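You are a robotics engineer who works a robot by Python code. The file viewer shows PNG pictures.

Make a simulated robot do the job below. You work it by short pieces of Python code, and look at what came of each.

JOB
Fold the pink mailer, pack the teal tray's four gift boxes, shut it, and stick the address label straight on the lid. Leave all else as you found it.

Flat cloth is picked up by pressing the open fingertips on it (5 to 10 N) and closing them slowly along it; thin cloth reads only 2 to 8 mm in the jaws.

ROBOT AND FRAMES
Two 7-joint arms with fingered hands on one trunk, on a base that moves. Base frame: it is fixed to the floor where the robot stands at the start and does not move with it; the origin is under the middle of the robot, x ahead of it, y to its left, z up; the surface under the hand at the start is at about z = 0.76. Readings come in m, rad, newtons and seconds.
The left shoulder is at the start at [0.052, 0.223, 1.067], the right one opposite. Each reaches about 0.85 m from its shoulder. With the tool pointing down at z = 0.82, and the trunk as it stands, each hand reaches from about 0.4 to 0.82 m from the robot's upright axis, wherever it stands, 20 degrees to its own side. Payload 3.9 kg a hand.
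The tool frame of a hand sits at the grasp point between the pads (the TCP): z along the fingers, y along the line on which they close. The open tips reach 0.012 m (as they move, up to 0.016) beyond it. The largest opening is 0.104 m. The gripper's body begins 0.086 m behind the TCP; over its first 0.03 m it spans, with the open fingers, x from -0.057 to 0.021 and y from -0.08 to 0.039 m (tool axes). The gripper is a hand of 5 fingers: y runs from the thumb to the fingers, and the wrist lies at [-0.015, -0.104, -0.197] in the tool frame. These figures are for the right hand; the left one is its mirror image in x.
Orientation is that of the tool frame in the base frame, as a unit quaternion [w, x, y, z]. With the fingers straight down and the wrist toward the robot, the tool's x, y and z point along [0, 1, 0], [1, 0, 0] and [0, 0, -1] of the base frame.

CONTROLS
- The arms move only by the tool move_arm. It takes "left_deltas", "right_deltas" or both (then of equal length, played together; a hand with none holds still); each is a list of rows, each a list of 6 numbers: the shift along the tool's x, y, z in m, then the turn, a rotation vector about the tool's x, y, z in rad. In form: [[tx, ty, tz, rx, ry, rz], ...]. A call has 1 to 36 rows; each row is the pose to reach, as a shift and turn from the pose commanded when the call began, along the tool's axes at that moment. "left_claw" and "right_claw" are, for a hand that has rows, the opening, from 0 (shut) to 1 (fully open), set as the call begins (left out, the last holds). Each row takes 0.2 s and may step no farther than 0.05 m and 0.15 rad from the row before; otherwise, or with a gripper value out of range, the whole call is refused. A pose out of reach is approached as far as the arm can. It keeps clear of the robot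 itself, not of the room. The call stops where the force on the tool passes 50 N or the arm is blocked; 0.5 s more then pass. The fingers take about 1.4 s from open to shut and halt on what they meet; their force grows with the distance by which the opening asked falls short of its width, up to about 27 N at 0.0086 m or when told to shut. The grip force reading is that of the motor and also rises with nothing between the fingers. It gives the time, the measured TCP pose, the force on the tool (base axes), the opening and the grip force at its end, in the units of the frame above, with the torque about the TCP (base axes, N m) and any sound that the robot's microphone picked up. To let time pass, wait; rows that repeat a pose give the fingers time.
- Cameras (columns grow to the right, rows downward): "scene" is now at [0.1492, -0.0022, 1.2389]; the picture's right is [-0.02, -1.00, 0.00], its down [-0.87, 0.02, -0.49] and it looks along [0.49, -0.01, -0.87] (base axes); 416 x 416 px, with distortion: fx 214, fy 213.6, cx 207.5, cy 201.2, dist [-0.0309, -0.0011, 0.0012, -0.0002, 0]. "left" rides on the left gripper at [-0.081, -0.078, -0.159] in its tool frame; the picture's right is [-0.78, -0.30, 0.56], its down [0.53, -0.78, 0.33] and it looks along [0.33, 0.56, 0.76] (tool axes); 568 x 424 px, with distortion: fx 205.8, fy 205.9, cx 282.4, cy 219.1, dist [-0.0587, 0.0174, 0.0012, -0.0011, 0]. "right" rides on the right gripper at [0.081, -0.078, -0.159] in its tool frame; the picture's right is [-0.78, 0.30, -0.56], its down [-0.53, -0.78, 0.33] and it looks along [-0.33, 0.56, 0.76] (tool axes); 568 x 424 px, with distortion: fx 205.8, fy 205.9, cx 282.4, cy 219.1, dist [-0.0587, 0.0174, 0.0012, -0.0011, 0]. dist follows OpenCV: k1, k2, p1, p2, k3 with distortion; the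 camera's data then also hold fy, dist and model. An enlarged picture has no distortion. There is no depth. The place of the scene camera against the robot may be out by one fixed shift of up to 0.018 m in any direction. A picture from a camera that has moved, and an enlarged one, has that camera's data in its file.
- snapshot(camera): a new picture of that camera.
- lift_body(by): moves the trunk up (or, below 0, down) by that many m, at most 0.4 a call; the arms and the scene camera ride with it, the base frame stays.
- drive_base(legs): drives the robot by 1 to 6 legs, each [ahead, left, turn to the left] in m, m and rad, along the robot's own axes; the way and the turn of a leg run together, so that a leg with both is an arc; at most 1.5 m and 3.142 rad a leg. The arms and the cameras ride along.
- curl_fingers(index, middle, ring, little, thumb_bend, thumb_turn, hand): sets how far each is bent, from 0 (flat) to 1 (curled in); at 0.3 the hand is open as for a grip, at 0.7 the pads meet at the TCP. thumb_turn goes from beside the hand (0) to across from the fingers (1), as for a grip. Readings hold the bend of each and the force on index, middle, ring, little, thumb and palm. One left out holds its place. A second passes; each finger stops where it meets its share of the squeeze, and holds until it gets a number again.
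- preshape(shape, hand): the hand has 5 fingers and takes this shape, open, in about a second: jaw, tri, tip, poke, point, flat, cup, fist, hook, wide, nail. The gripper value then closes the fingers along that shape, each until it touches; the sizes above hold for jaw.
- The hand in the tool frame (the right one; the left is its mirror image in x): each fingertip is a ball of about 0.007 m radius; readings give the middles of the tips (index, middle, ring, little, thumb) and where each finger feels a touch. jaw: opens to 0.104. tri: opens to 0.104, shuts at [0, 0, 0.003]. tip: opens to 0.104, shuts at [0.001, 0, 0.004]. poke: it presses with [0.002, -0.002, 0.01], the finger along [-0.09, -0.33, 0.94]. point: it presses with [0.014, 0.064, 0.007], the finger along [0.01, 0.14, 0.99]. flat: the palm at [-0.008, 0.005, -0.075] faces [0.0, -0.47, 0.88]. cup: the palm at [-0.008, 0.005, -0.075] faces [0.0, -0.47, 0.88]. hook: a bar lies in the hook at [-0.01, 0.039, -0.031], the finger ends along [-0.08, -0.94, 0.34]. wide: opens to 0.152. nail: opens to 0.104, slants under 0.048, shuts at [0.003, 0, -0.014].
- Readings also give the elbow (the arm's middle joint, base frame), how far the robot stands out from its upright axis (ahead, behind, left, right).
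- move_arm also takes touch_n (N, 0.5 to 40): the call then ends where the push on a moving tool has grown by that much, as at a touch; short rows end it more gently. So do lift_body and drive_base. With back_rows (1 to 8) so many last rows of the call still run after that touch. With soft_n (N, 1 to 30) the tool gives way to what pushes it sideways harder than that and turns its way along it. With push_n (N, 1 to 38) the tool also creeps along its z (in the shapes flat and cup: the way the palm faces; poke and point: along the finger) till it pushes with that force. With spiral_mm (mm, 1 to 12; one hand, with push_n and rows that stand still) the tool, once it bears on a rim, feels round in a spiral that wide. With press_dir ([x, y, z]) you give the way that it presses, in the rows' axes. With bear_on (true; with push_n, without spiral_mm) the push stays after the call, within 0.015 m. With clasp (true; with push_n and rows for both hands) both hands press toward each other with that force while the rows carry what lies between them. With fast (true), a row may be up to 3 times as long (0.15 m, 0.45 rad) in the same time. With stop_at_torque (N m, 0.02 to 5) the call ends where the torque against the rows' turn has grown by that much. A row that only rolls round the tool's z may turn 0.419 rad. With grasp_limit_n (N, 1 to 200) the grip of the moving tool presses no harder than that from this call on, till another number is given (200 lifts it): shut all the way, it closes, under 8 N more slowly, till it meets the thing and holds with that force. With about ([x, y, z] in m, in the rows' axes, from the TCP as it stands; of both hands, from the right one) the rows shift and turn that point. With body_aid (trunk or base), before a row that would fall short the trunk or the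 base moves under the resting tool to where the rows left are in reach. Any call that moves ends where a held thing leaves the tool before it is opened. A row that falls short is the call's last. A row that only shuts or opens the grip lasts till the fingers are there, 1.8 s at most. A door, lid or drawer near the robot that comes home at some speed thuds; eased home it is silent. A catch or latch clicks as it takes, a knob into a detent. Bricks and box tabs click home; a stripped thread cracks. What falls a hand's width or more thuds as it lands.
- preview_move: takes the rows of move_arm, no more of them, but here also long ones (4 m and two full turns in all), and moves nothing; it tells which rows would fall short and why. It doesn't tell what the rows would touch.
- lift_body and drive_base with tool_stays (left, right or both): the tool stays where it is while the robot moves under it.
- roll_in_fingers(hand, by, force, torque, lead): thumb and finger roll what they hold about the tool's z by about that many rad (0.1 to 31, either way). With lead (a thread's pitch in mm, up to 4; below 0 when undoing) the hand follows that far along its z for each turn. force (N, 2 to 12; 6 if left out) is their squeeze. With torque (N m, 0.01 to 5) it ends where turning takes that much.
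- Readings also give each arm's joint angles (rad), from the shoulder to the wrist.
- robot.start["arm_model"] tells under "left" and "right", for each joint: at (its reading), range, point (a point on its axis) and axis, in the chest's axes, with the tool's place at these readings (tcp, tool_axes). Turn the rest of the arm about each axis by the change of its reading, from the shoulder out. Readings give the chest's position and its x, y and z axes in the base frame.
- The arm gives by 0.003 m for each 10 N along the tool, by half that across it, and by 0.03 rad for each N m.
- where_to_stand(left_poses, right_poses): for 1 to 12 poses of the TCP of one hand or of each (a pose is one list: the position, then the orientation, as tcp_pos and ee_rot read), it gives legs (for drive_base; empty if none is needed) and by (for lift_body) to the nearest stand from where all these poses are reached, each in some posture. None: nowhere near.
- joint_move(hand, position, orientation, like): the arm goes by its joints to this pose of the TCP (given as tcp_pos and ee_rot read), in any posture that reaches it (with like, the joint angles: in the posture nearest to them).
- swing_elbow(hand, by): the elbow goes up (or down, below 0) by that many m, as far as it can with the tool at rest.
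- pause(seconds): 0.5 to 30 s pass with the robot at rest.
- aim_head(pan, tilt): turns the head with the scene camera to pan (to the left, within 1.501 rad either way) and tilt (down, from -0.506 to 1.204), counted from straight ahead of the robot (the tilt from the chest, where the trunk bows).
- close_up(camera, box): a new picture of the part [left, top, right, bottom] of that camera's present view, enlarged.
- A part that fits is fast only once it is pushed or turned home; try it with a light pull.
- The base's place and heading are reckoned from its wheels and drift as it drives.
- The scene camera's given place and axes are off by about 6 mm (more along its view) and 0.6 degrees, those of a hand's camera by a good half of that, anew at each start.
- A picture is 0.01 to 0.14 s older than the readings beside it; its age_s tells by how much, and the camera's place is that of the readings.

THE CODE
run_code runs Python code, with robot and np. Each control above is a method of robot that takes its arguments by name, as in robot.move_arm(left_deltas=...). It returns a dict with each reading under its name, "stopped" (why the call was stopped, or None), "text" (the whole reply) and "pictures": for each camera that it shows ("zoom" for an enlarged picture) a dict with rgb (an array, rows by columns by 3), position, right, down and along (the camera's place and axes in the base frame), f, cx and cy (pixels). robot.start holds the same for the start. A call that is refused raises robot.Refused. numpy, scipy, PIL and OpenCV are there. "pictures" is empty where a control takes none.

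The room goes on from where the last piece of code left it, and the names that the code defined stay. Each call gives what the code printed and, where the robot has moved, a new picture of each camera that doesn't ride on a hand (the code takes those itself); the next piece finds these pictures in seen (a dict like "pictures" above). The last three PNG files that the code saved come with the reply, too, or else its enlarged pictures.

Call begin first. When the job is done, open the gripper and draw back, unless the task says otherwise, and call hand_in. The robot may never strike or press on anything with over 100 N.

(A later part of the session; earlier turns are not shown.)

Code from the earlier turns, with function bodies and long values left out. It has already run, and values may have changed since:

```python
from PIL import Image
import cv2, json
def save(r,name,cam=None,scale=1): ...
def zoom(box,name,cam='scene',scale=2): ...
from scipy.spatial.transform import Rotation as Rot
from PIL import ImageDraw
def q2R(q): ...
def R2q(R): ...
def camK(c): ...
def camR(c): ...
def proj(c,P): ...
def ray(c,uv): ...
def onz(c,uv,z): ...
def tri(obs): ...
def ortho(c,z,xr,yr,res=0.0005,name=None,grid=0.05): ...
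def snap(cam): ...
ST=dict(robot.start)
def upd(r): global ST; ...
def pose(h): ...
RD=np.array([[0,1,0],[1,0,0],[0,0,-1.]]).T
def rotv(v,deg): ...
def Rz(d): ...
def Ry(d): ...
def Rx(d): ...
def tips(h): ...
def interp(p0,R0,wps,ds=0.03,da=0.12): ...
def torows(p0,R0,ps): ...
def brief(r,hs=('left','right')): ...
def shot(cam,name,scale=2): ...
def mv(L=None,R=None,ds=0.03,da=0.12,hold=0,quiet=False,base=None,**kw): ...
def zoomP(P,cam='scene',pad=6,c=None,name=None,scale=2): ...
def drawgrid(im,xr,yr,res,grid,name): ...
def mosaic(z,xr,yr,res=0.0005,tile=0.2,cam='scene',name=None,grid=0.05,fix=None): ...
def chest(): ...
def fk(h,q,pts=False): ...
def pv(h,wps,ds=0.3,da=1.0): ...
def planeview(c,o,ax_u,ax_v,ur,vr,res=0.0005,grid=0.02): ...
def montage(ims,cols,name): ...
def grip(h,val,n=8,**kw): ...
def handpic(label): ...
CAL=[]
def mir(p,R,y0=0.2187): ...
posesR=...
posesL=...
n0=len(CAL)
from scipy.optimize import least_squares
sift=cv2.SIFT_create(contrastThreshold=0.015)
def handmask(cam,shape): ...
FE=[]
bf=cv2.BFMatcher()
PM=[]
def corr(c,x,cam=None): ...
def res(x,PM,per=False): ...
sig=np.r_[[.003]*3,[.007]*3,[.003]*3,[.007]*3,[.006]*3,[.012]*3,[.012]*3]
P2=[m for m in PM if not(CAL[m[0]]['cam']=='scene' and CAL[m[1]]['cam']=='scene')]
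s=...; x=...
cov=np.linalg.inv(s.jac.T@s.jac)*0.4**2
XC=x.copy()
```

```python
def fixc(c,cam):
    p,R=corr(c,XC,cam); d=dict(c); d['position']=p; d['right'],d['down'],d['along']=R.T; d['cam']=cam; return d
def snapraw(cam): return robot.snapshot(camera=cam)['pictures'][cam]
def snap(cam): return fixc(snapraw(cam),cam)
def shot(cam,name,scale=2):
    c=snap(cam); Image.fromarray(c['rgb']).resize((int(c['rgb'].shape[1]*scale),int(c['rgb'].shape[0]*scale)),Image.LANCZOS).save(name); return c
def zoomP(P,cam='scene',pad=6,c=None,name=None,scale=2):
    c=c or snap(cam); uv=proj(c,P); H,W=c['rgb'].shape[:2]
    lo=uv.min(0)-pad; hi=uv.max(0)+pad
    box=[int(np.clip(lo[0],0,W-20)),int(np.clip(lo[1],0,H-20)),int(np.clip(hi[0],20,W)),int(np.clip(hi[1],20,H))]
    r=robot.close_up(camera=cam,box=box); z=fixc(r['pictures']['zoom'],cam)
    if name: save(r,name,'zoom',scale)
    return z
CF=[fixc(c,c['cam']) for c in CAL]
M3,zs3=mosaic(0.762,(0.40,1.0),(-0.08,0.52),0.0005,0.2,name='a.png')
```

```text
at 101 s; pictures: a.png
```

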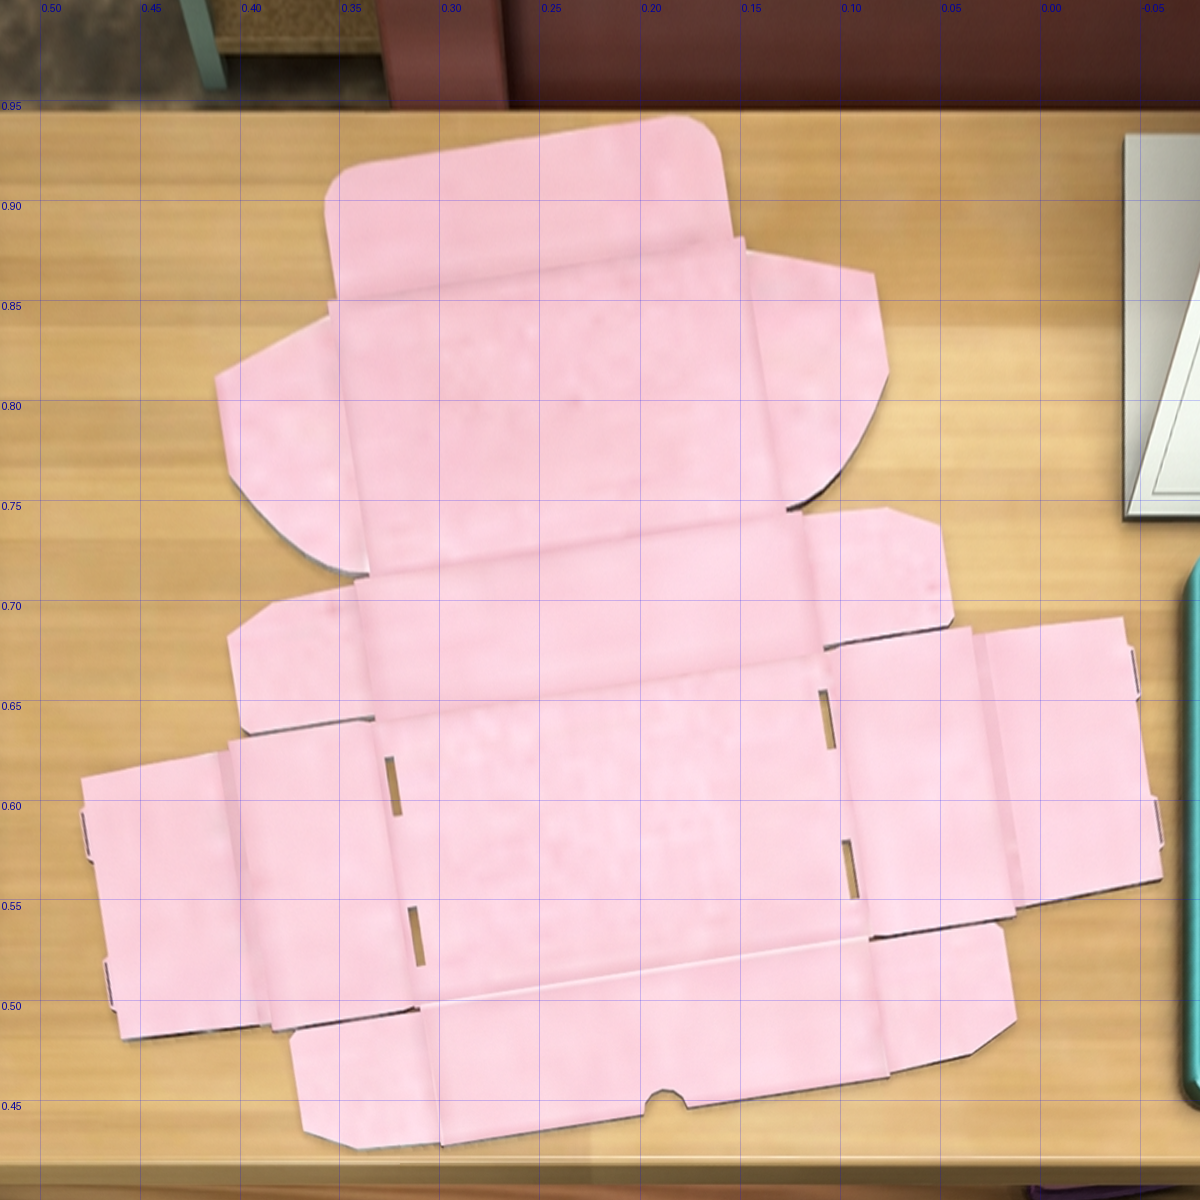

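```python
def px2xy(u,v,xr=(0.40,1.0),yr=(-0.08,0.52),res=0.0005): return np.array([xr[1]-v*res,yr[1]-u*res])
corn={'inL_b':(81,778),'inL_f':(121,1040),'inR_b':(1123,617),'inR_f':(1162,879),'earFL':(303,1131),'earFR':(1016,1020),'notch':(665,1095),'slotLb':(393,786),'slotLf':(416,936),'slotRb':(827,719),'slotRf':(850,869),
'earBL':(227,636),'earBR':(940,525),'wingL':(215,377),'wingR':(874,273),'tuckL':(335,175),'tuckR':(705,125)}
def pinkness(rgb):
    f=rgb.astype(np.float32)+3; return (f[...,2]-f[...,1])/f.sum(-1)
PK=[pinkness(c['rgb']) for c in CF]
for k,(u,v) in corn.items():
    xy=px2xy(u,v); cs=CF[-1]; best=[]
    for z in np.arange(0.750,0.775,0.0005):
        p0=np.r_[xy,0.762]; d=p0-cs['position']; p=cs['position']+d*(z-cs['position'][2])/d[2]
        g=np.arange(-0.014,0.0141,0.001); X,Y=np.meshgrid(g,g); P=p+np.c_[X.ravel(),Y.ravel(),0*X.ravel()]
        V=[]
        for c,pk in zip(CF,PK):
            u0=proj(c,p0)[0]; H,W=pk.shape
            if not(25<u0[0]<W-25 and 25<u0[1]<H-25): continue
            m=handmask(c['cam'],pk.shape)
            if m[int(u0[1])-20:int(u0[1])+20,int(u0[0])-20:int(u0[0])+20].min()==0: continue
            uv=proj(c,P).astype(np.float32); s=cv2.remap(pk,uv[:,:1],uv[:,1:],cv2.INTER_LINEAR).ravel(); V.append((s-s.mean())/s.std())
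        V=np.array(V); best.append((V.var(0).mean(),z,len(V)))
    print(k,xy,'z=%.4f'%min(best)[1],'%.3f'%min(best)[0],min(best)[2])
```

```text
inL_b [0.611  0.4795] z=0.7635 0.011 11
inL_f [0.48   0.4595] z=0.7635 0.014 12
inR_b [ 0.6915 -0.0415] z=0.7645 0.021 15
inR_f [ 0.5605 -0.061 ] z=0.7650 0.065 16
earFL [0.4345 0.3685] z=0.7620 0.014 11
earFR [0.49  0.012] z=0.7630 0.020 16
notch [0.4525 0.1875] z=0.7620 0.028 16
slotLb [0.607  0.3235] z=0.7620 0.105 16
slotLf [0.532 0.312] z=0.7620 0.119 17
slotRb [0.6405 0.1065] z=0.7620 0.109 18
slotRf [0.5655 0.095 ] z=0.7615 0.110 18
earBL [0.682  0.4065] z=0.7635 0.025 18
earBR [0.7375 0.05  ] z=0.7645 0.023 15
wingL [0.8115 0.4125] z=0.7640 0.023 17
wingR [0.8635 0.083 ] z=0.7635 0.022 14
tuckL [0.9125 0.3525] z=0.7650 0.021 13
tuckR [0.9375 0.1675] z=0.7650 0.032 15
at 101 s; pictures: none, as the robot has not moved
```

```python
BX=dict(x=0.5863,y=0.2093,yaw=8.8,z=0.762)
def BR(): return Rz(BX['yaw'])
def B(p): return np.array([BX['x'],BX['y'],BX['z']])+np.array(p,float)@BR().T
def toB(p): return (np.array(p,float)-np.array([BX['x'],BX['y'],BX['z']]))@BR()
z1=zoomP(B([[-0.16,-0.28,0],[0.16,-0.28,0],[-0.16,0,0],[0.16,0,0]]),pad=0)
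I=planeview(z1,B([0,0,0.001]),-BR()[:,1],-BR()[:,0],(0,0.29),(-0.16,0.16),0.0003,0.01); I.save('a.png')
z2=zoomP(B([[0.13,-0.19,0],[0.36,-0.19,0],[0.13,0,0],[0.36,0,0]]),pad=0)
I=planeview(z2,B([0,0,0.002]),-BR()[:,1],-BR()[:,0],(0,0.19),(-0.36,-0.13),0.0003,0.01); I.save('b.png')
```

```text
at 101 s; pictures: a.png, b.png
```

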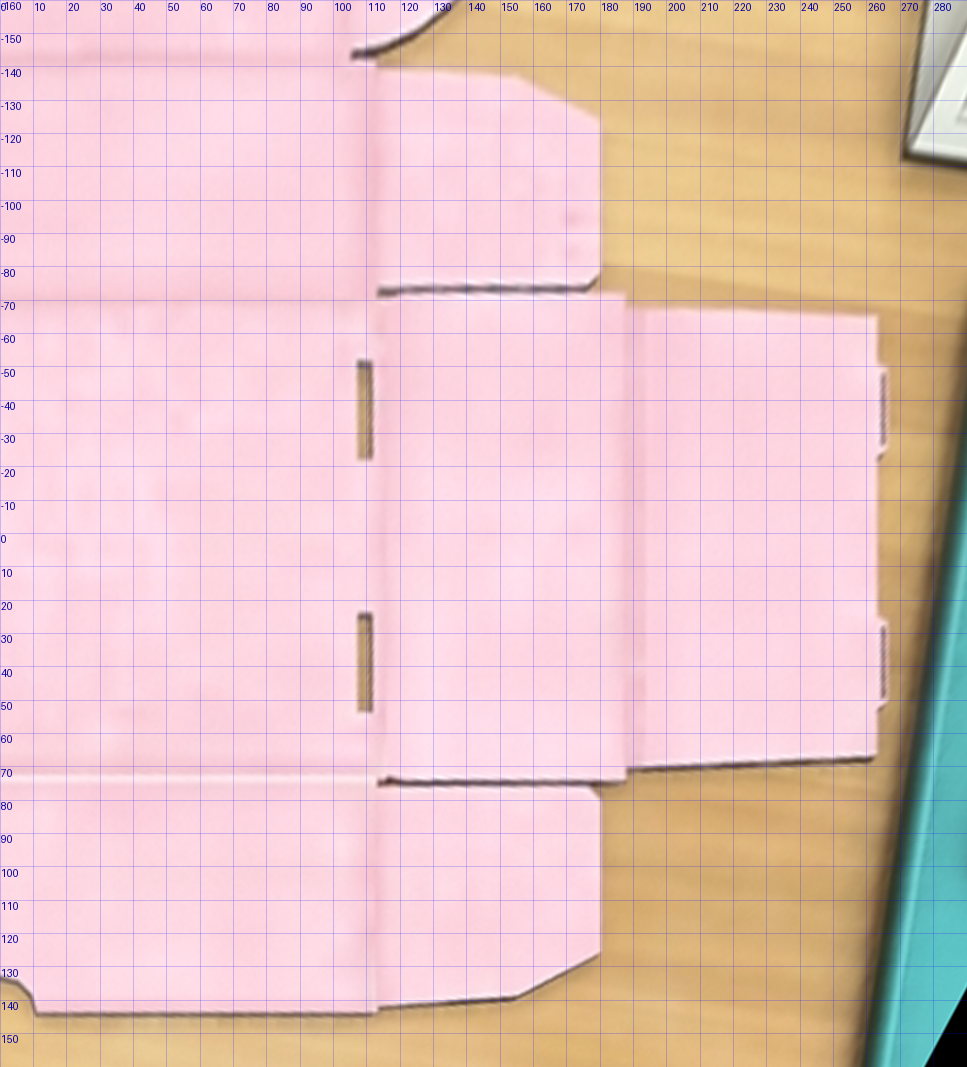

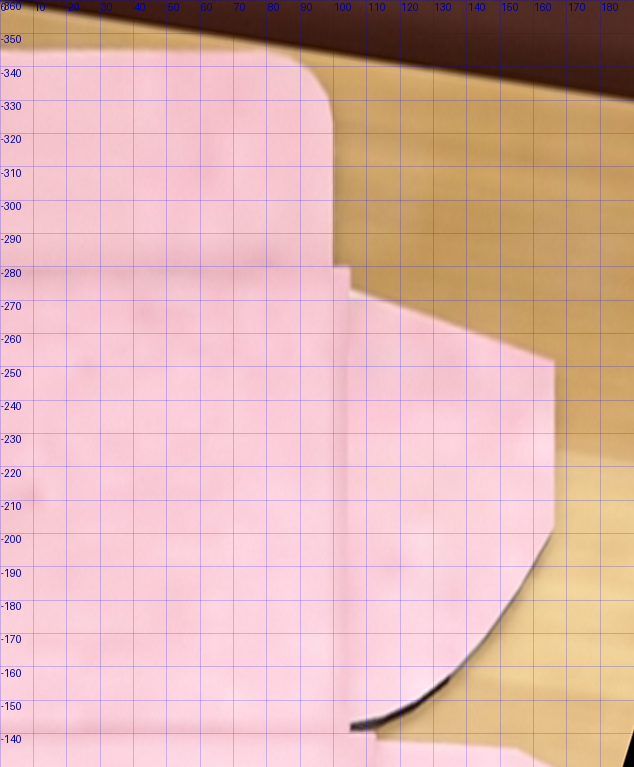

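```python
def Tm(R=np.eye(3),t=(0,0,0)):
    T=np.eye(4);T[:3,:3]=R;T[:3,3]=t;return T
ANG=dict(F=0,K=0,FL=0,FR=0,KL=0,KR=0,SL=0,SR=0,BL=0,BR=0,IL=0,IR=0,LID=0,WL=0,WR=0,T=0)
def panels(A=None):
    """each panel: frame (x outward from its crease, y along the crease, z = inner face normal), outline"""
    a=dict(ANG); a.update(A or {})
    T0=Tm(BR(),B([0,0,0])); P={}
    def child(T,pos,yaw,ang): return T@Tm(Rz(yaw),pos)@Tm(Ry(-ang))
    P['floor']=(T0,[(-.0725,-.116),(.0725,-.116),(.0725,.116),(-.0725,.116)])
    for sx in(-1,1):
        for sy in(-1,1): P['slot%d%d'%(sx,sy)]=(T0,[(sx*.023,sy*.1073),(sx*.0525,sy*.1073),(sx*.0525,sy*.112),(sx*.023,sy*.112)])
    wall=[(0,-.113),(.07,-.113),(.07,.113),(0,.113)]
    TF=child(T0,(-.0725,0,0),180,a['F']); TK=child(T0,(.0725,0,0),0,a['K']); P['F']=(TF,wall); P['K']=(TK,wall)
    ear=[(0,.002),(.063,.002),(.067,.006),(.067,.053),(.042,.066),(0,.069)]
    for n,T,s in(('FL',TF,-1),('FR',TF,1),('KL',TK,1),('KR',TK,-1)):
        P[n]=(child(T,(0,s*.113,0),s*90,a[n]),[(u,-s*v) for u,v in ear])
    for n,s in(('L',1),('R',-1)):
        TS=child(T0,(0,s*.116,0),s*90,a['S'+n]); P['S'+n]=(TS,[(0,-.073),(.072,-.073),(.072,.073),(0,.073)])
        TB=child(TS,(.072,0,0),0,a['B'+n]); P['B'+n]=(TB,[(0,-.069),(.0055,-.069),(.0055,.069),(0,.069)])
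        TI=child(TB,(.0055,0,0),0,a['I'+n]); P['I'+n]=(TI,[(0,-.069),(.07,-.066),(.07,-.052),(.073,-.05),(.073,-.026),(.07,-.024),(.07,.024),(.073,.026),(.073,.05),(.07,.052),(.07,.066),(0,.069)])
    TL=child(TK,(.07,0,0),0,a['LID']); P['LID']=(TL,[(0,-.105),(.139,-.105),(.139,.105),(0,.105)])
    wing=[(0,.002),(.012,.004),(.025,.012),(.04,.028),(.0615,.061),(.0615,.111),(0,.132)]
    for n,s in(('WL',1),('WR',-1)): P[n]=(child(TL,(0,s*.105,0),s*90,a[n]),[(u,-s*v) for u,v in wing])
    P['T']=(child(TL,(.139,0,0),0,a['T']),[(0,-.1),(.045,-.1),(.059,-.094),(.065,-.08),(.065,.08),(.059,.094),(.045,.1),(0,.1)])
    return P
def PP(n,p,A=None):
    T=panels(A)[n][0]; return np.array(p,float)@T[:3,:3].T+T[:3,3]
def outline(n,A=None):
    T,o=panels(A)[n]; return np.c_[np.array(o),np.zeros(len(o))]@T[:3,:3].T+T[:3,3]
def overlay(c,name=None,A=None,scale=2,only=None):
    I=Image.fromarray(c['rgb']); I=I.resize((int(I.width*scale),int(I.height*scale)),Image.LANCZOS); d=ImageDraw.Draw(I,'RGBA')
    for n,(T,o) in panels(A).items():
        if only and n not in only: continue
        P=np.c_[np.array(o),np.zeros(len(o))]@T[:3,:3].T+T[:3,3]; P=np.r_[P,P[:1]]
        Q=np.concatenate([np.linspace(P[i],P[i+1],6) for i in range(len(P)-1)]); uv=proj(c,Q)
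        if uv.min()<-900: continue
        d.line([tuple(x) for x in (uv+0.5)*scale-0.5],fill=(0,0,255,150),width=1)
    if name: I.save(name)
    return I
upd(robot.preshape(shape='jaw',hand='left'))
Rh=Rz(-55)@RD
mv(L=[([0.5,0.4,0.95],Rz(-20)@RD),(B([0,0,0.045]),Rh)],ds=0.04,hold=2)
print(tips('left'),toB(tips('left')))
r=mv(L=(B([0,0,0.003]),Rh),ds=0.005,touch_n=2.0)
print(tips('left'))
overlay(zoomP(B([[-0.16,-0.28,0],[0.36,-0.28,0],[-0.16,0.28,0],[0.36,0.28,0]])),'a.png')
```

```text
left joints allow a turn about the tool's z of: [1.222, -2.618] | the trunk leant on something, up to 8 N
  left [0.5878 0.2105 0.8049] F [0.0, 0.3, 0.0] w 0.1031 ff [0.1, 0.1, 0.0, 0.0, 0.0, 0.0]
[[0.6152 0.1605 0.8008]
 [0.6311 0.1684 0.801 ]
 [0.6451 0.1772 0.8048]
 [0.6538 0.1914 0.8233]
 [0.5537 0.2592 0.8031]] [[ 0.0211 -0.0527  0.0388]
 [ 0.038  -0.0472  0.039 ]
 [ 0.0532 -0.0407  0.0428]
 [ 0.064  -0.0281  0.0613]
 [-0.0246  0.0543  0.0411]]
STOP: stopped in row 8 (left hand): the force on the tool changed by as much as was asked; the commanded pose now lies on the row's line, as far along as the tool got
left joints allow a turn about the tool's z of: [1.222, -2.618] | stopped in row 8 (left hand): the force on the tool changed by as much as was asked; the commanded pose now lies on the row's line, as far along as the tool got
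  left [0.5863 0.2081 0.7744] F [0.3, 0.2, 0.3] w 0.1031 ff [0.0, 0.6, 0.0, 0.0, 0.1, 0.0]
[[0.6138 0.1581 0.7705]
 [0.6297 0.1661 0.7708]
 [0.6436 0.175  0.7747]
 [0.6523 0.1892 0.7932]
 [0.552  0.2567 0.7723]]
at 108 s; pictures: scene, a.png
```

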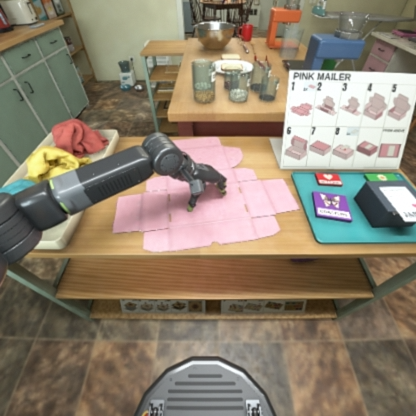

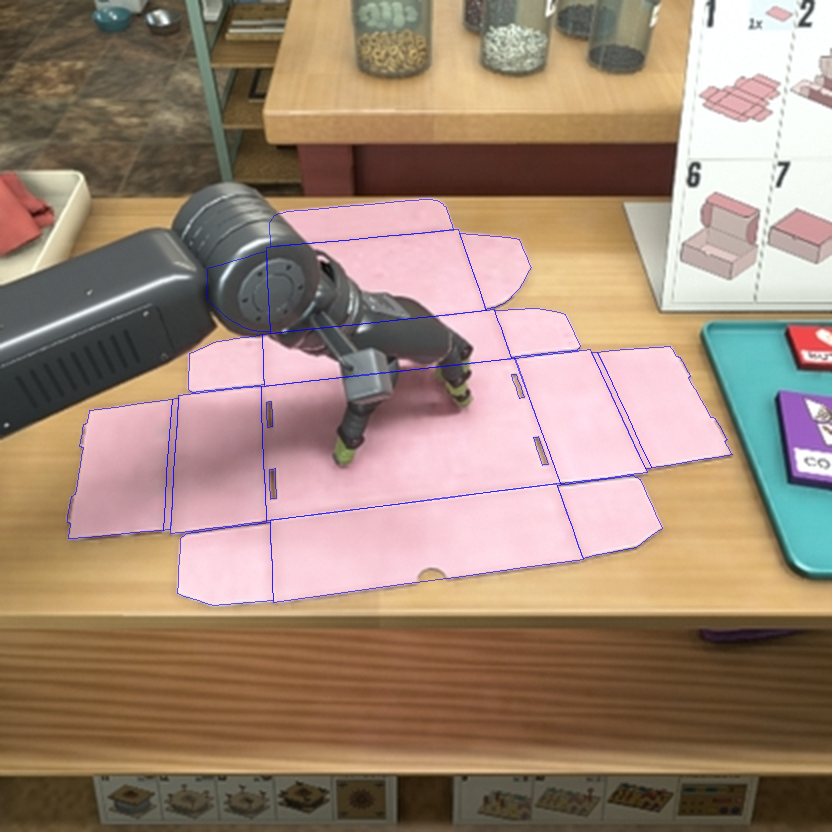

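```python
LOG=[]
def upd(r):
    global ST
    for k,v in r.items():
        if k not in('pictures',): ST[k]=v
    LOG.append(r['text'])
    for l in r['text'].split('\n'):
        if any(w in l for w in('leant','sound','heard','bump','struck','thud','click')): print('!!',l)
    return r
def brief(r,hs=('left','right')):
    t=r['text']
    extra=[l for l in t.split('\n') if not any(l.startswith(k) for k in ('left_','right_','clock','trunk travel','robot x','stands','chest','head','at ','left joints allow','right joints allow'))]
    if extra: print(' | '.join(extra))
    for h in hs:
        print(' ',h,np.array(ST[h+'_tcp_pos']),'F',ST[h+'_wrist_force'],'w',ST[h+'_gripper_width'],'ff',ST[h+'_finger forces'])
r=upd(robot.pause(seconds=0.5)); print(r['text'])
pv('right',([0.42,-0.2,1.02],Rz(90)@RD))
```

```text
clock: 108.2
left_tcp_pos: [0.5859, 0.2084, 0.7747]
left_ee_rot: [-0.002, 0.953, 0.302, 0.001]
left_wrist_force: [0.4, 0.2, -0.9]
left_mean force: [0.11, -0.06, 0.19]
left_wrist_torque: [0.0, 0.01, -0.01]
left_gripper_width: 0.1024
left_gripper_force: 0.0
left_shape: jaw
left_bend: [0.31, 0.3, 0.3, 0.33, 0.3, 0.97]
left_finger forces: [0.0, 0.0, 0.0, 0.0, 0.0, 0.0]
left_fingertips: [[-0.0063, 0.0567, 0.0039], [0.0111, 0.0592, 0.0031], [0.0278, 0.0601, -0.0001], [0.0431, 0.0535, -0.0186], [0.0, -0.0595, 0.002]]
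left_joint angles: [1.407, 0.375, -1.349, 1.395, 1.244, -0.97, 0.024]
left_elbow: [0.3499, 0.5408, 0.9714]
right_tcp_pos: [0.4025, -0.251, 1.0204]
right_ee_rot: [0.0, 0.82, 0.573, 0.0]
right_wrist_force: [0.5, 0.4, -0.1]
right_mean force: [-0.11, -0.14, -0.15]
right_wrist_torque: [-0.02, 0.04, -0.02]
right_gripper_width: 0.0002
right_gripper_force: 0.0
right_shape: fist
right_bend: [1.0, 1.0, 1.0, 1.0, 0.86, 0.85]
right_finger forces: [0.0, 0.1, 0.0, 0.0, 0.0, 0.1]
right_fingertips: [[0.005, -0.005, -0.0579], [-0.0099, -0.0069, -0.0584], [-0.0246, -0.0096, -0.0635], [-0.0365, -0.0102, -0.0675], [0.0196, 0.0175, -0.0201]]
right_joint angles: [1.562, 1.63, -0.857, 2.039, 1.386, -1.581, 0.716]
right_elbow: [0.0533, -0.3338, 1.0763]
trunk travel left (down, up): [-0.184, 0.208]
robot x, y, heading: [0.0012, 0.2159, 0.002]
stands out: [0.662, 0.421, 0.397, 0.617]
chest position: [0.0157, 0.2142, 1.0665]
chest axes: [[0.9878, 0.0026, -0.1554], [-0.0024, 1.0, 0.0018], [0.1554, -0.0014, 0.9878]]
head pan, tilt: [0.002, 0.7]
right every row is in reach
at 108 s; pictures: scene
```

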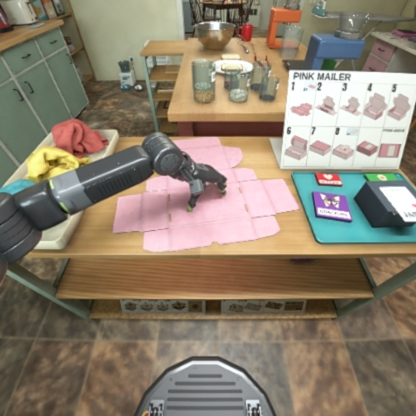

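```python
t=pv('right',([0.42,-0.1,1.0],Rz(115)@RD))
if 'every row' in t:
    mv(R=([0.42,-0.1,1.0],Rz(115)@RD),ds=0.03,da=0.1,hold=2)
    c=shot('right','a.png',1.8)
```

```text
right every row is in reach
  right [ 0.4193 -0.0977  1.0004] F [0.0, -0.6, -0.7] w 0.0002 ff [0.0, 0.1, 0.0, 0.0, 0.0, 0.1]
at 114 s; pictures: scene, a.png
```

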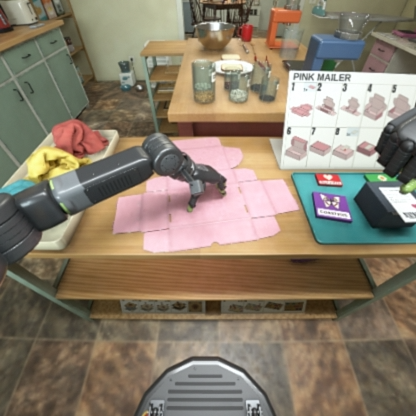

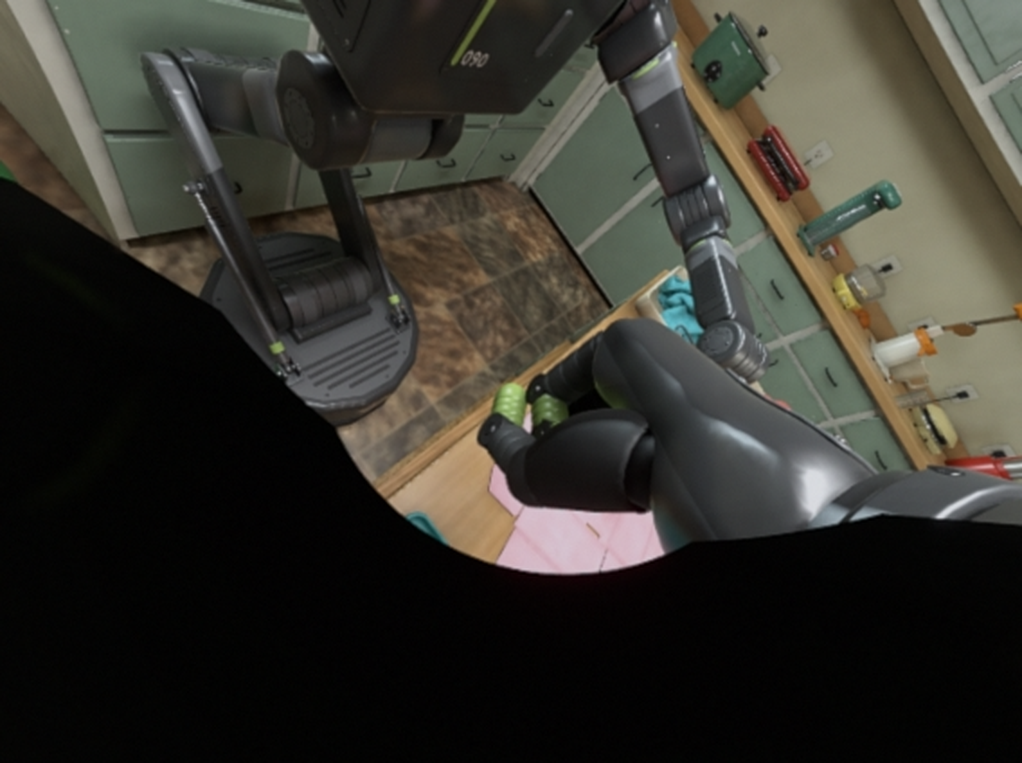

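```python
print(onz(c,np.array([[400,195],[500,178],[135,243],[200,232]])/1.8,0.0))
print(ST['stands out'])
z=robot.close_up(camera='right',box=[20,0,260,200]); save(z,'a.png','zoom',2)
```

```text
[[-0.4746  0.9319  0.    ]
 [-0.4804  1.6396  0.    ]
 [-0.4736  0.011   0.    ]
 [-0.4711  0.1667  0.    ]]
[0.662, 0.42, 0.397, 0.576]
at 114 s; pictures: a.png
```

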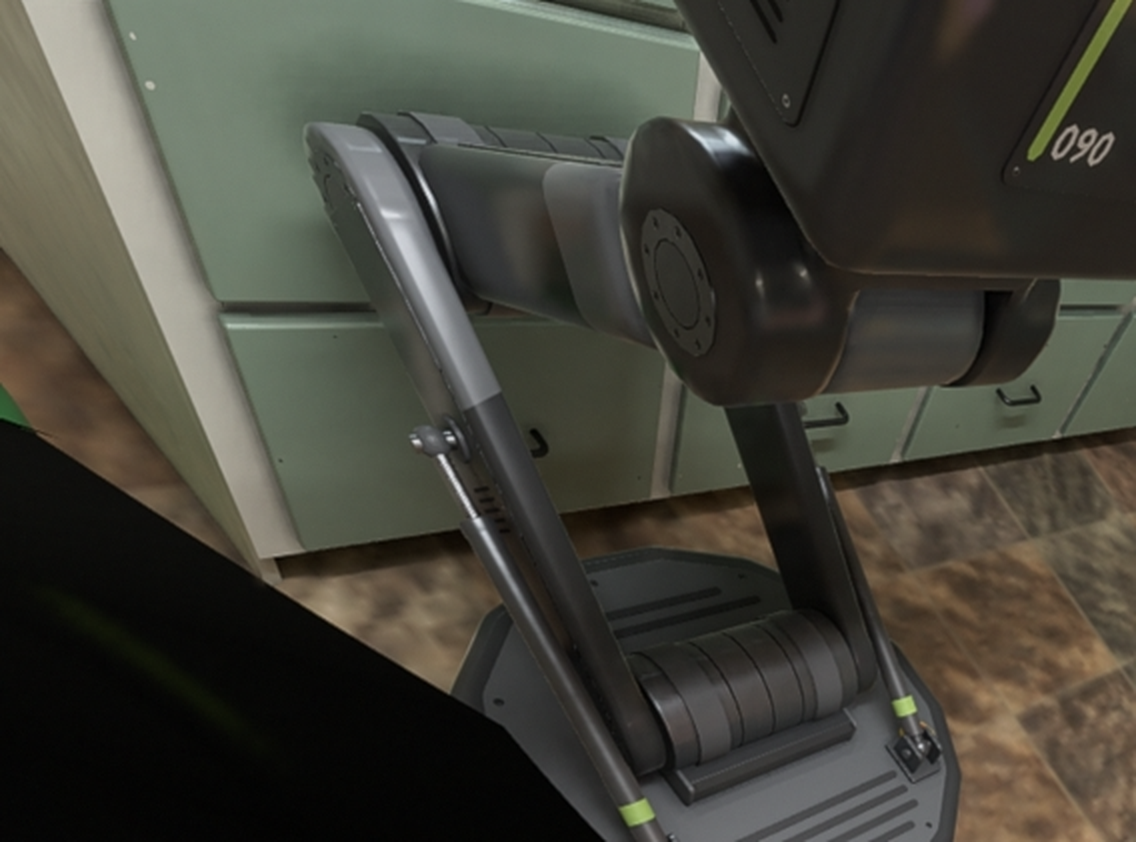

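```python
mv(L=(B([0,0,0.10]),Rh),R=([0.44,-0.12,1.0],Rz(45)@RD),ds=0.02,da=0.1)
r=upd(robot.drive_base(legs=[[0.055,0.04,0.0]])); brief(r); print(ST['robot x, y, heading'],ST['chest position'])
upd(robot.aim_head(pan=0.0,tilt=0.8))
overlay(zoomP(B([[-0.16,-0.28,0],[0.36,-0.28,0],[-0.16,0.28,0],[0.36,0.28,0]])),'a.png')
```

```text
left [0.5869 0.2097 0.8617] F [0.2, -0.1, -0.2] w 0.1029 ff [0.0, 0.0, 0.1, 0.0, 0.0, 0.0]
  right [ 0.4373 -0.1202  1.0003] F [0.2, 0.6, -0.9] w 0.0002 ff [0.0, 0.1, 0.1, 0.1, 0.1, 0.1]
  left [0.6411 0.2481 0.8615] F [-0.1, -1.0, 0.6] w 0.1029 ff [0.1, 0.0, 0.1, 0.0, 0.1, 0.0]
  right [ 0.4944 -0.0827  1.0001] F [-0.3, -0.6, 0.7] w 0.0002 ff [0.0, 0.0, 0.0, 0.1, 0.0, 0.0]
[0.0553, 0.2554, 0.004] [0.0718, 0.2551, 1.0665]
at 120 s; pictures: scene, a.png
```

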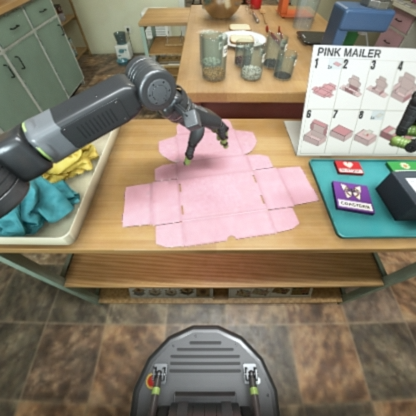

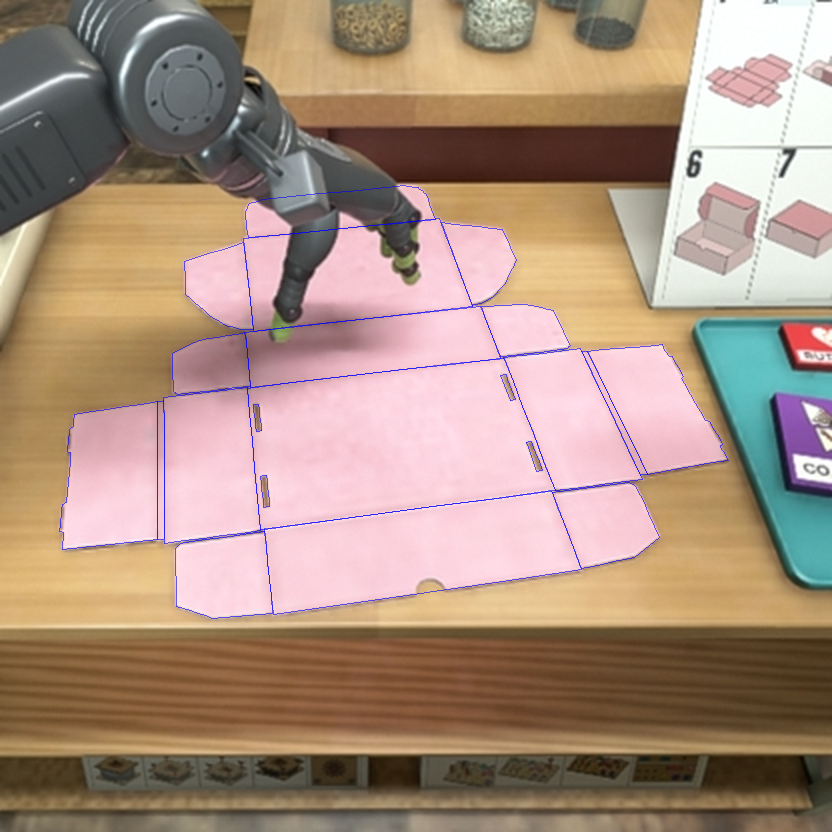

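```python
mv(L=(B([0,0,0.02]),Rh),ds=0.02,hold=1,quiet=True)
mv(L=(B([0,0,0.006]),Rh),ds=0.004,touch_n=1.5)
r=upd(robot.move_arm(left_deltas=[[0]*6]*5,push_n=6)); brief(r,['left'])
p,R=pose('left'); pB=toB(p)
BX.update(x=0.525,y=0.265,yaw=0.0)
r=mv(L=(B(pB),Rz(-8.8)@R),ds=0.006,push_n=6,hold=2)
overlay(zoomP(B([[-0.16,-0.28,0],[0.36,-0.28,0],[-0.16,0.28,0],[0.36,0.28,0]])),'a.png')
```

```text
stopped in row 4 (left hand): the force on the tool changed by as much as was asked; the commanded pose now lies on the row's line, as far along as the tool got
  left [0.5875 0.2086 0.7759] F [-0.5, 0.4, 0.9] w 0.1029 ff [0.1, 0.8, 0.0, 0.1, 0.0, 0.0]
  left [0.5877 0.2083 0.7731] F [-0.5, 2.9, 6.0] w 0.1028 ff [0.0, 6.9, 0.0, 0.1, 0.1, 0.1]
  left [0.5268 0.2644 0.7735] F [2.1, -1.1, 4.5] w 0.1025 ff [0.1, 5.2, 0.0, 0.0, 0.1, 0.1]
at 128 s; pictures: scene, a.png
```

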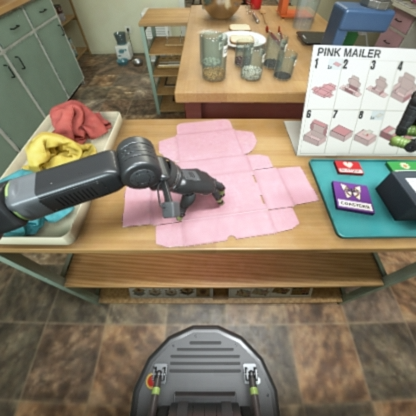

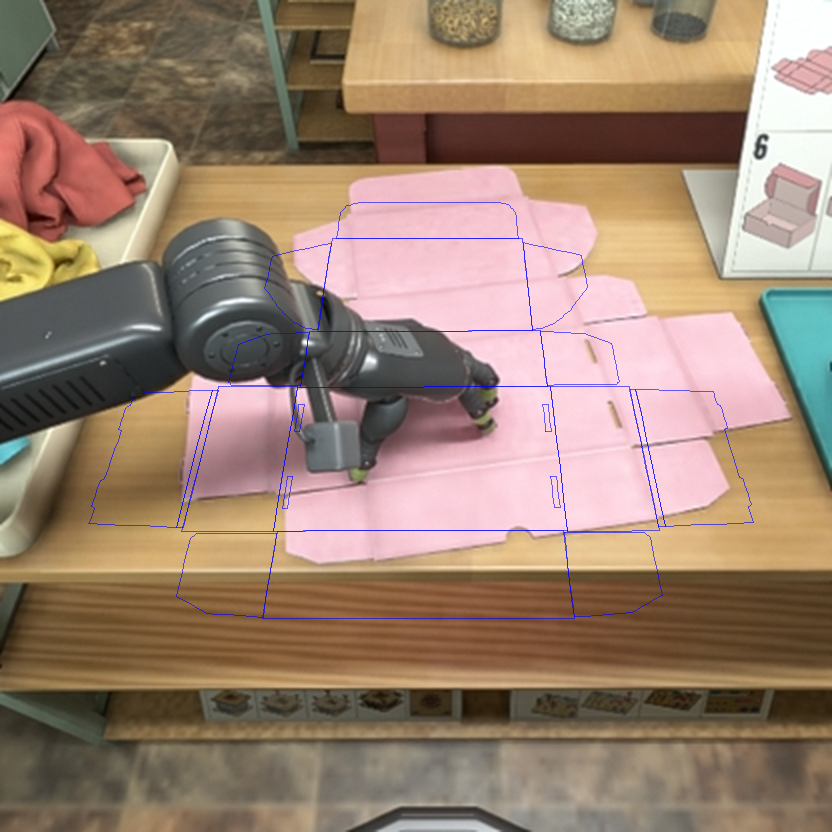

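```python
BX.update(x=0.5863,y=0.2093,yaw=8.8)
p,R=pose('left')
mv(L=[(p+[0,0,0.06],R),([0.5,0.58,0.95],Rz(-20)@RD)],ds=0.03)
Rside=Ry(25)@Rz(90)@RD
t=pv('right',[([0.47,0.255,1.08],Rside)])
if 'every row' in t:
    mv(R=[([0.47,0.255,1.08],Rside)],ds=0.04,hold=2)
    upd(robot.aim_head(pan=0.0,tilt=0.45))
def tippic(label,h='right',ur=(-0.06,0.06),vr=(-0.06,0.02),res=0.0002):
    p,R=pose(h)
    z=zoomP([p+R@np.array([0,a,b]) for a in ur for b in vr],pad=0)
    I=planeview(z,p+R[:,0]*0.002,R[:,1],R[:,2],ur,vr,res,0.01); d=ImageDraw.Draw(I); d.text((30,20),label,fill=(255,0,0))
    for t in tips(h)[[0,4]]:
        v=t-z['position']; s=(0.002-(z['position']-p)@R[:,0])/(v@R[:,0]); l=R.T@(z['position']+s*v-p)
        u,w=(l[1]-ur[0])/res,(l[2]-vr[0])/res; q=0.007/res; d.ellipse([u-q,w-q,u+q,w+q],outline=(255,0,0))
    print(label,ST[h+'_fingertips'],ST[h+'_bend'],ST[h+'_gripper_width'])
    return I
ims=[]
upd(robot.preshape(shape='nail',hand='right')); 
for g in(0.6,0.45,0.3,0.15):
    grip('right',g,8); ims.append(tippic('nail %.2f'%g))
montage(ims,2,'a.png')
```

```text
left [0.5024 0.5771 0.951 ] F [-0.4, 0.2, -0.4] w 0.103 ff [0.0, 0.0, 0.1, 0.1, 0.0, 0.0]
right every row is in reach
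  right [0.4699 0.2537 1.0784] F [0.5, 0.4, -0.1] w 0.0002 ff [0.1, 0.0, 0.1, 0.0, 0.0, 0.1]
nail 0.60 [[-0.0004, 0.0382, -0.0032], [-0.0079, -0.0046, -0.047], [-0.0252, -0.0067, -0.0568], [-0.0366, -0.0078, -0.0617], [0.0003, -0.039, -0.0039]] [0.49, 0.93, 0.95, 0.96, 0.38, 1.0] 0.0624
nail 0.45 [[0.0012, 0.0292, -0.0145], [-0.0089, -0.0041, -0.0473], [-0.0253, -0.0065, -0.0559], [-0.0353, -0.0081, -0.0618], [0.0005, -0.0297, -0.0145]] [0.61, 0.93, 0.95, 0.96, 0.39, 1.0] 0.0451
nail 0.30 [[0.0022, 0.0229, -0.0143], [-0.0089, -0.0041, -0.0473], [-0.0253, -0.0065, -0.0559], [-0.0353, -0.0081, -0.0618], [0.0016, -0.0225, -0.0147]] [0.7, 0.93, 0.95, 0.96, 0.5, 1.0] 0.0308
nail 0.15 [[0.0026, 0.0152, -0.0142], [-0.0089, -0.0041, -0.0473], [-0.0253, -0.0065, -0.0559], [-0.0353, -0.0081, -0.0618], [0.0017, -0.0159, -0.0153]] [0.73, 0.93, 0.95, 0.96, 0.5, 1.0] 0.0159
at 147 s; pictures: scene, a.png
```

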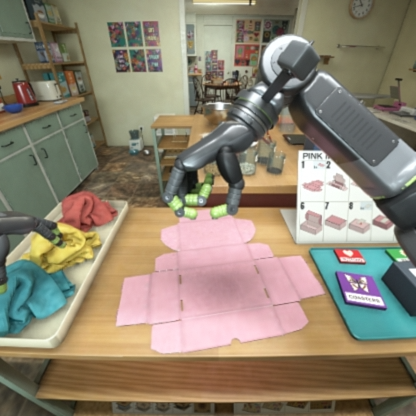

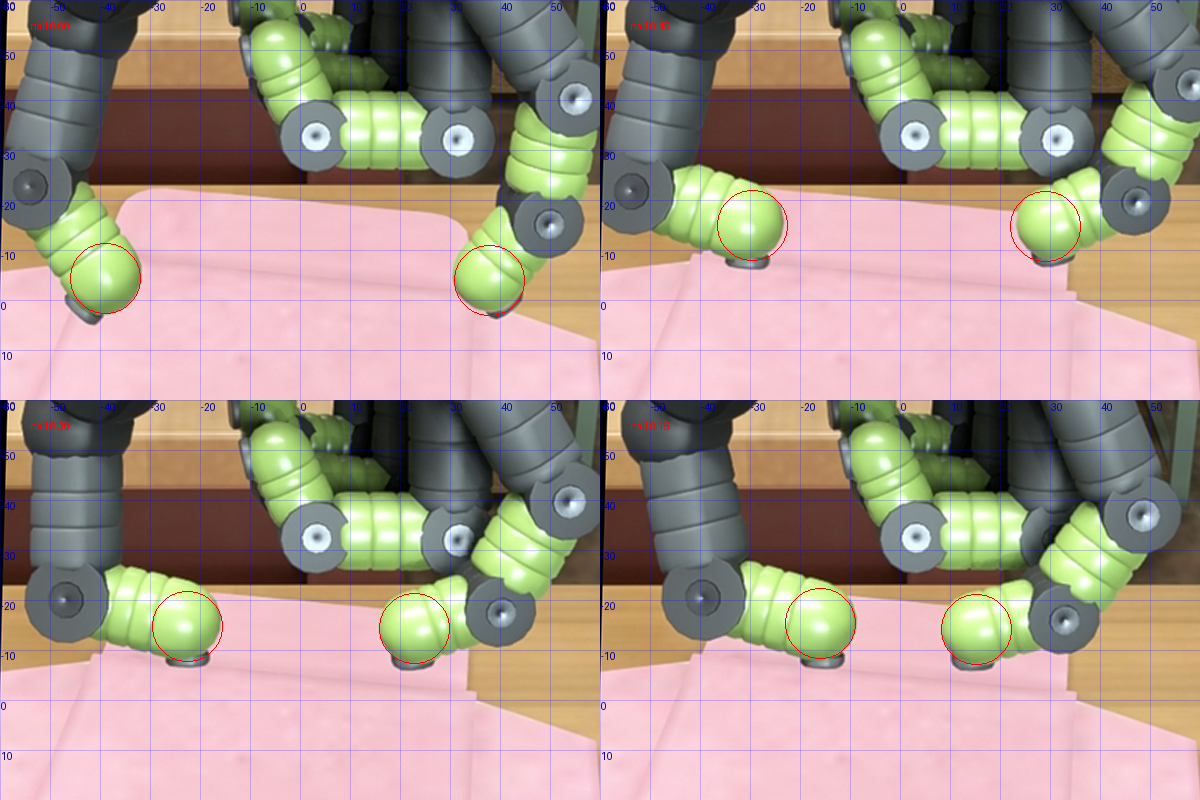

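```python
def Rtool(yaw,pitch=0,roll=0):
    """yaw about base z (box frame added), pitch>0 = fingers swing forward (wrist lower), roll about tool y"""
    return Rz(yaw+BX['yaw'])@Ry(-pitch)@Rx(roll)@RD
def tcp_for(pt,R,loc): return np.array(pt,float)-R@np.array(loc,float)
grip('right',0.52,8); I=tippic('nail .52'); I.save('a.png')
th=np.array(ST['right_fingertips'][4])
for yaw in(0,20,40):
    for pitch in(10,20):
        R=Rtool(yaw,pitch); print(yaw,pitch,end=' '); pv('right',(tcp_for(B([-0.16,-0.06,0.007]),R,th),R))
pv('left',(B([0,0.03,0.012]),Rtool(-90)))
```

```text
nail .52 [[-0.0001, 0.0345, -0.0091], [-0.0089, -0.0041, -0.0473], [-0.0253, -0.0065, -0.0559], [-0.0353, -0.0081, -0.0618], [0.0003, -0.0346, -0.01]] [0.55, 0.93, 0.95, 0.96, 0.38, 1.0] 0.0539
0 10 right every row is in reach
0 20 right every row is in reach
20 10 right every row is in reach
20 20 right every row is in reach
40 10 right every row is in reach
40 20 right every row is in reach
left every row is in reach
at 150 s; pictures: scene, a.png
```

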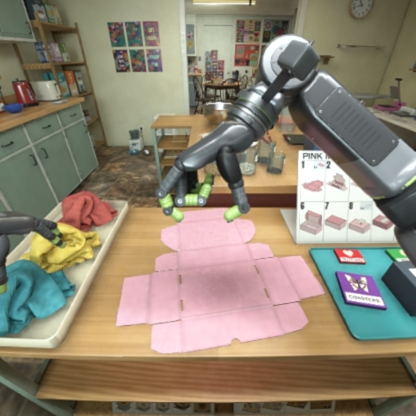

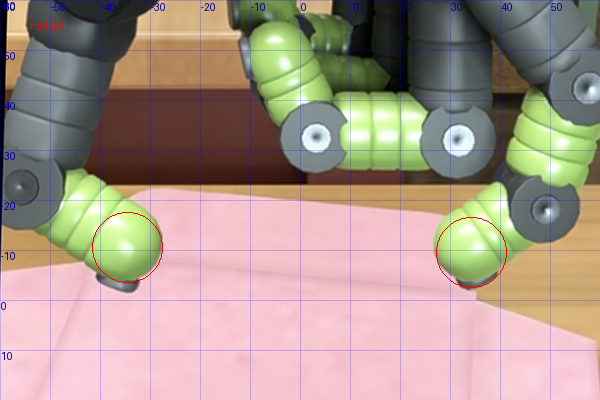

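```python
r=upd(robot.curl_fingers(index=0.93,hand='right')); print(ST['right_fingertips'],ST['right_bend'],ST['right_shape'])
tippic('thumb').save('b.png')
th=np.array(ST['right_fingertips'][4])
Rt=Rtool(10,8)
mv(R=[([0.47,0.1,1.0],Rz(50)@RD),(tcp_for(B([-0.16,-0.06,0.06]),Rt,th),Rt)],ds=0.03,hold=1)
upd(robot.aim_head(pan=0.0,tilt=0.85))
RhL=Rtool(-90)
mv(L=[(B([0,0.08,0.12]),RhL),(B([-0.005,0.04,0.025]),RhL)],left_claw=0.15,hold=2)
mv(L=(B([-0.005,0.04,0.004]),RhL),ds=0.004,touch_n=1.5)
r=upd(robot.move_arm(left_deltas=[[0]*6]*5,push_n=10,bear_on=True)); brief(r,['left']); print(tips('left'))
overlay(zoomP(B([[-0.2,-0.2,0],[0.2,-0.2,0],[-0.2,0.2,0],[0.2,0.2,0]])),'a.png')
```

```text
[[0.0057, -0.0021, -0.023], [-0.0089, -0.0041, -0.0473], [-0.0253, -0.0065, -0.0559], [-0.0353, -0.0081, -0.0618], [0.0003, -0.0346, -0.01]] [0.81, 0.93, 0.95, 0.96, 0.38, 1.0] fingers
thumb [[0.0057, -0.0021, -0.023], [-0.0089, -0.0041, -0.0473], [-0.0253, -0.0065, -0.0559], [-0.0353, -0.0081, -0.0618], [0.0003, -0.0346, -0.01]] [0.81, 0.93, 0.95, 0.96, 0.38, 1.0] 0.0212
  right [0.4701 0.1365 0.8186] F [-0.3, -1.1, 0.1] w 0.0257 ff [0.1, 0.1, 0.0, 0.0, 0.0, 0.1]
  left [0.577  0.2479 0.7853] F [0.1, 0.2, 0.4] w 0.0156 ff [0.0, 0.0, 0.1, 0.0, 0.1, 0.0]
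stopped in row 5 (left hand): the force on the tool changed by as much as was asked; the commanded pose now lies on the row's line, as far along as the tool got
  left [0.5758 0.2469 0.7754] F [0.3, 0.8, 0.1] w 0.0155 ff [0.1, 0.1, 0.1, 0.0, 1.0, 0.1]
  left [0.5763 0.2464 0.7726] F [-0.5, 1.1, 7.1] w 0.0155 ff [4.3, 0.8, 0.0, 0.0, 1.8, 0.0]
[[0.5718 0.2374 0.7715]
 [0.5882 0.2362 0.7705]
 [0.6061 0.2347 0.7725]
 [0.6204 0.2354 0.7846]
 [0.5743 0.2541 0.7722]]
at 163 s; pictures: scene, b.png, a.png
```

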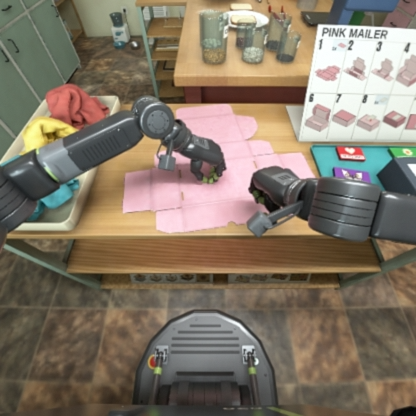

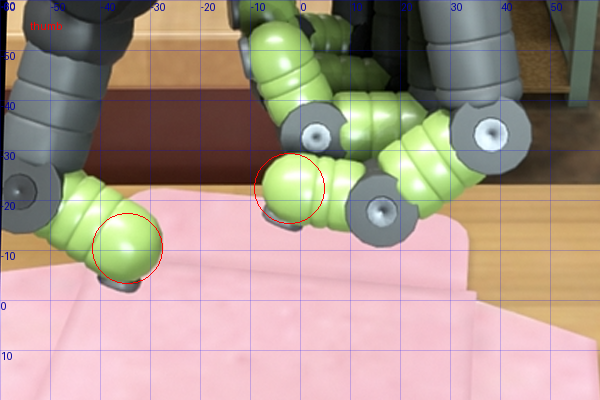

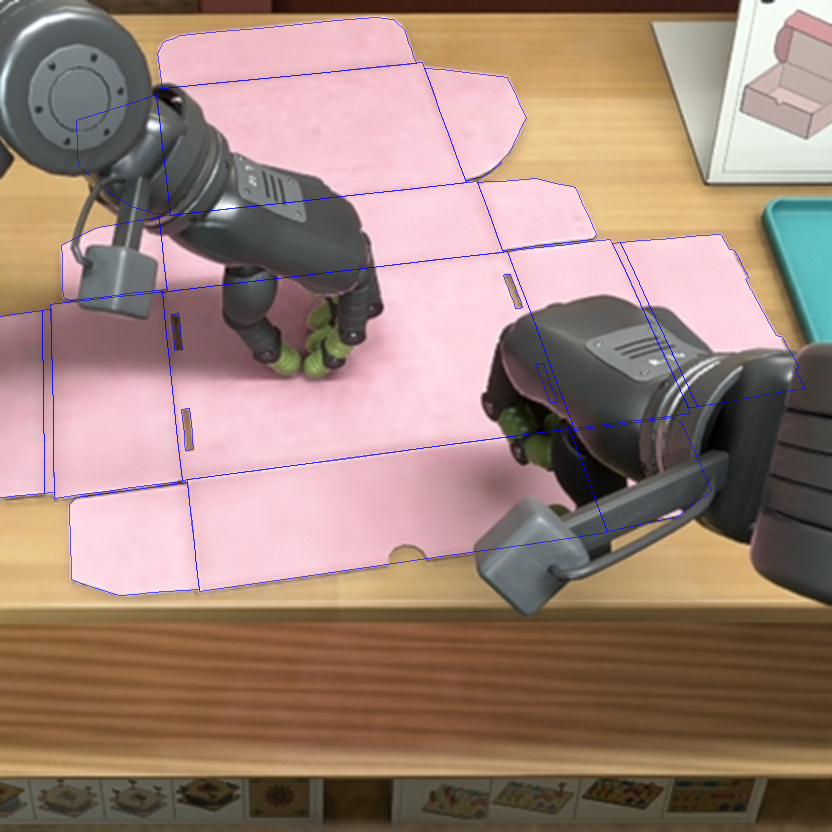

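```python
r=upd(robot.curl_fingers(index=0.97,hand='right')); r=upd(robot.pause(seconds=0.7)); print(ST['right_fingertips'],ST['right_bend'],ST['left_wrist_force'])
th=np.array(ST['right_fingertips'][4])
mv(R=(tcp_for(B([-0.16,-0.06,0.018]),Rt,th),Rt),ds=0.015,hold=1)
mv(R=(tcp_for(B([-0.16,-0.06,0.0]),Rt,th),Rt),ds=0.003,touch_n=1.5)
print(toB(tips('right')[4]),tips('right')[4])
zoomP([tips('right')[4]+d for d in([0.04,0.04,0],[-0.04,-0.04,0],[0.04,-0.04,0],[-0.04,0.04,0])],'right',name='a.png')
zoomP([tips('right')[4]+d for d in([0.05,0.05,0],[-0.05,-0.05,0],[0.05,-0.05,0],[-0.05,0.05,0])],'left',name='b.png')
```

```text
[[0.0036, -0.0097, -0.0534], [-0.0089, -0.0041, -0.0473], [-0.0253, -0.0065, -0.0559], [-0.0353, -0.0081, -0.0618], [0.0003, -0.0346, -0.01]] [0.97, 0.93, 0.95, 0.96, 0.38, 1.0] [-0.4, 0.1, 9.7]
  right [0.4714 0.1379 0.7738] F [0.6, -0.9, 0.4] w 0.0346 ff [0.1, 0.0, 0.0, 0.0, 0.0, 0.0]
stopped in row 6 (right hand): the force on the tool changed by as much as was asked; the commanded pose now lies on the row's line, as far along as the tool got
  right [0.47   0.1362 0.7631] F [-0.2, 0.5, 0.2] w 0.0346 ff [0.0, 0.2, 0.1, 0.0, 0.0, 0.0]
[-0.1613 -0.0603  0.0064] [0.4362 0.1251 0.7684]
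at 168 s; pictures: scene, a.png, b.png
```

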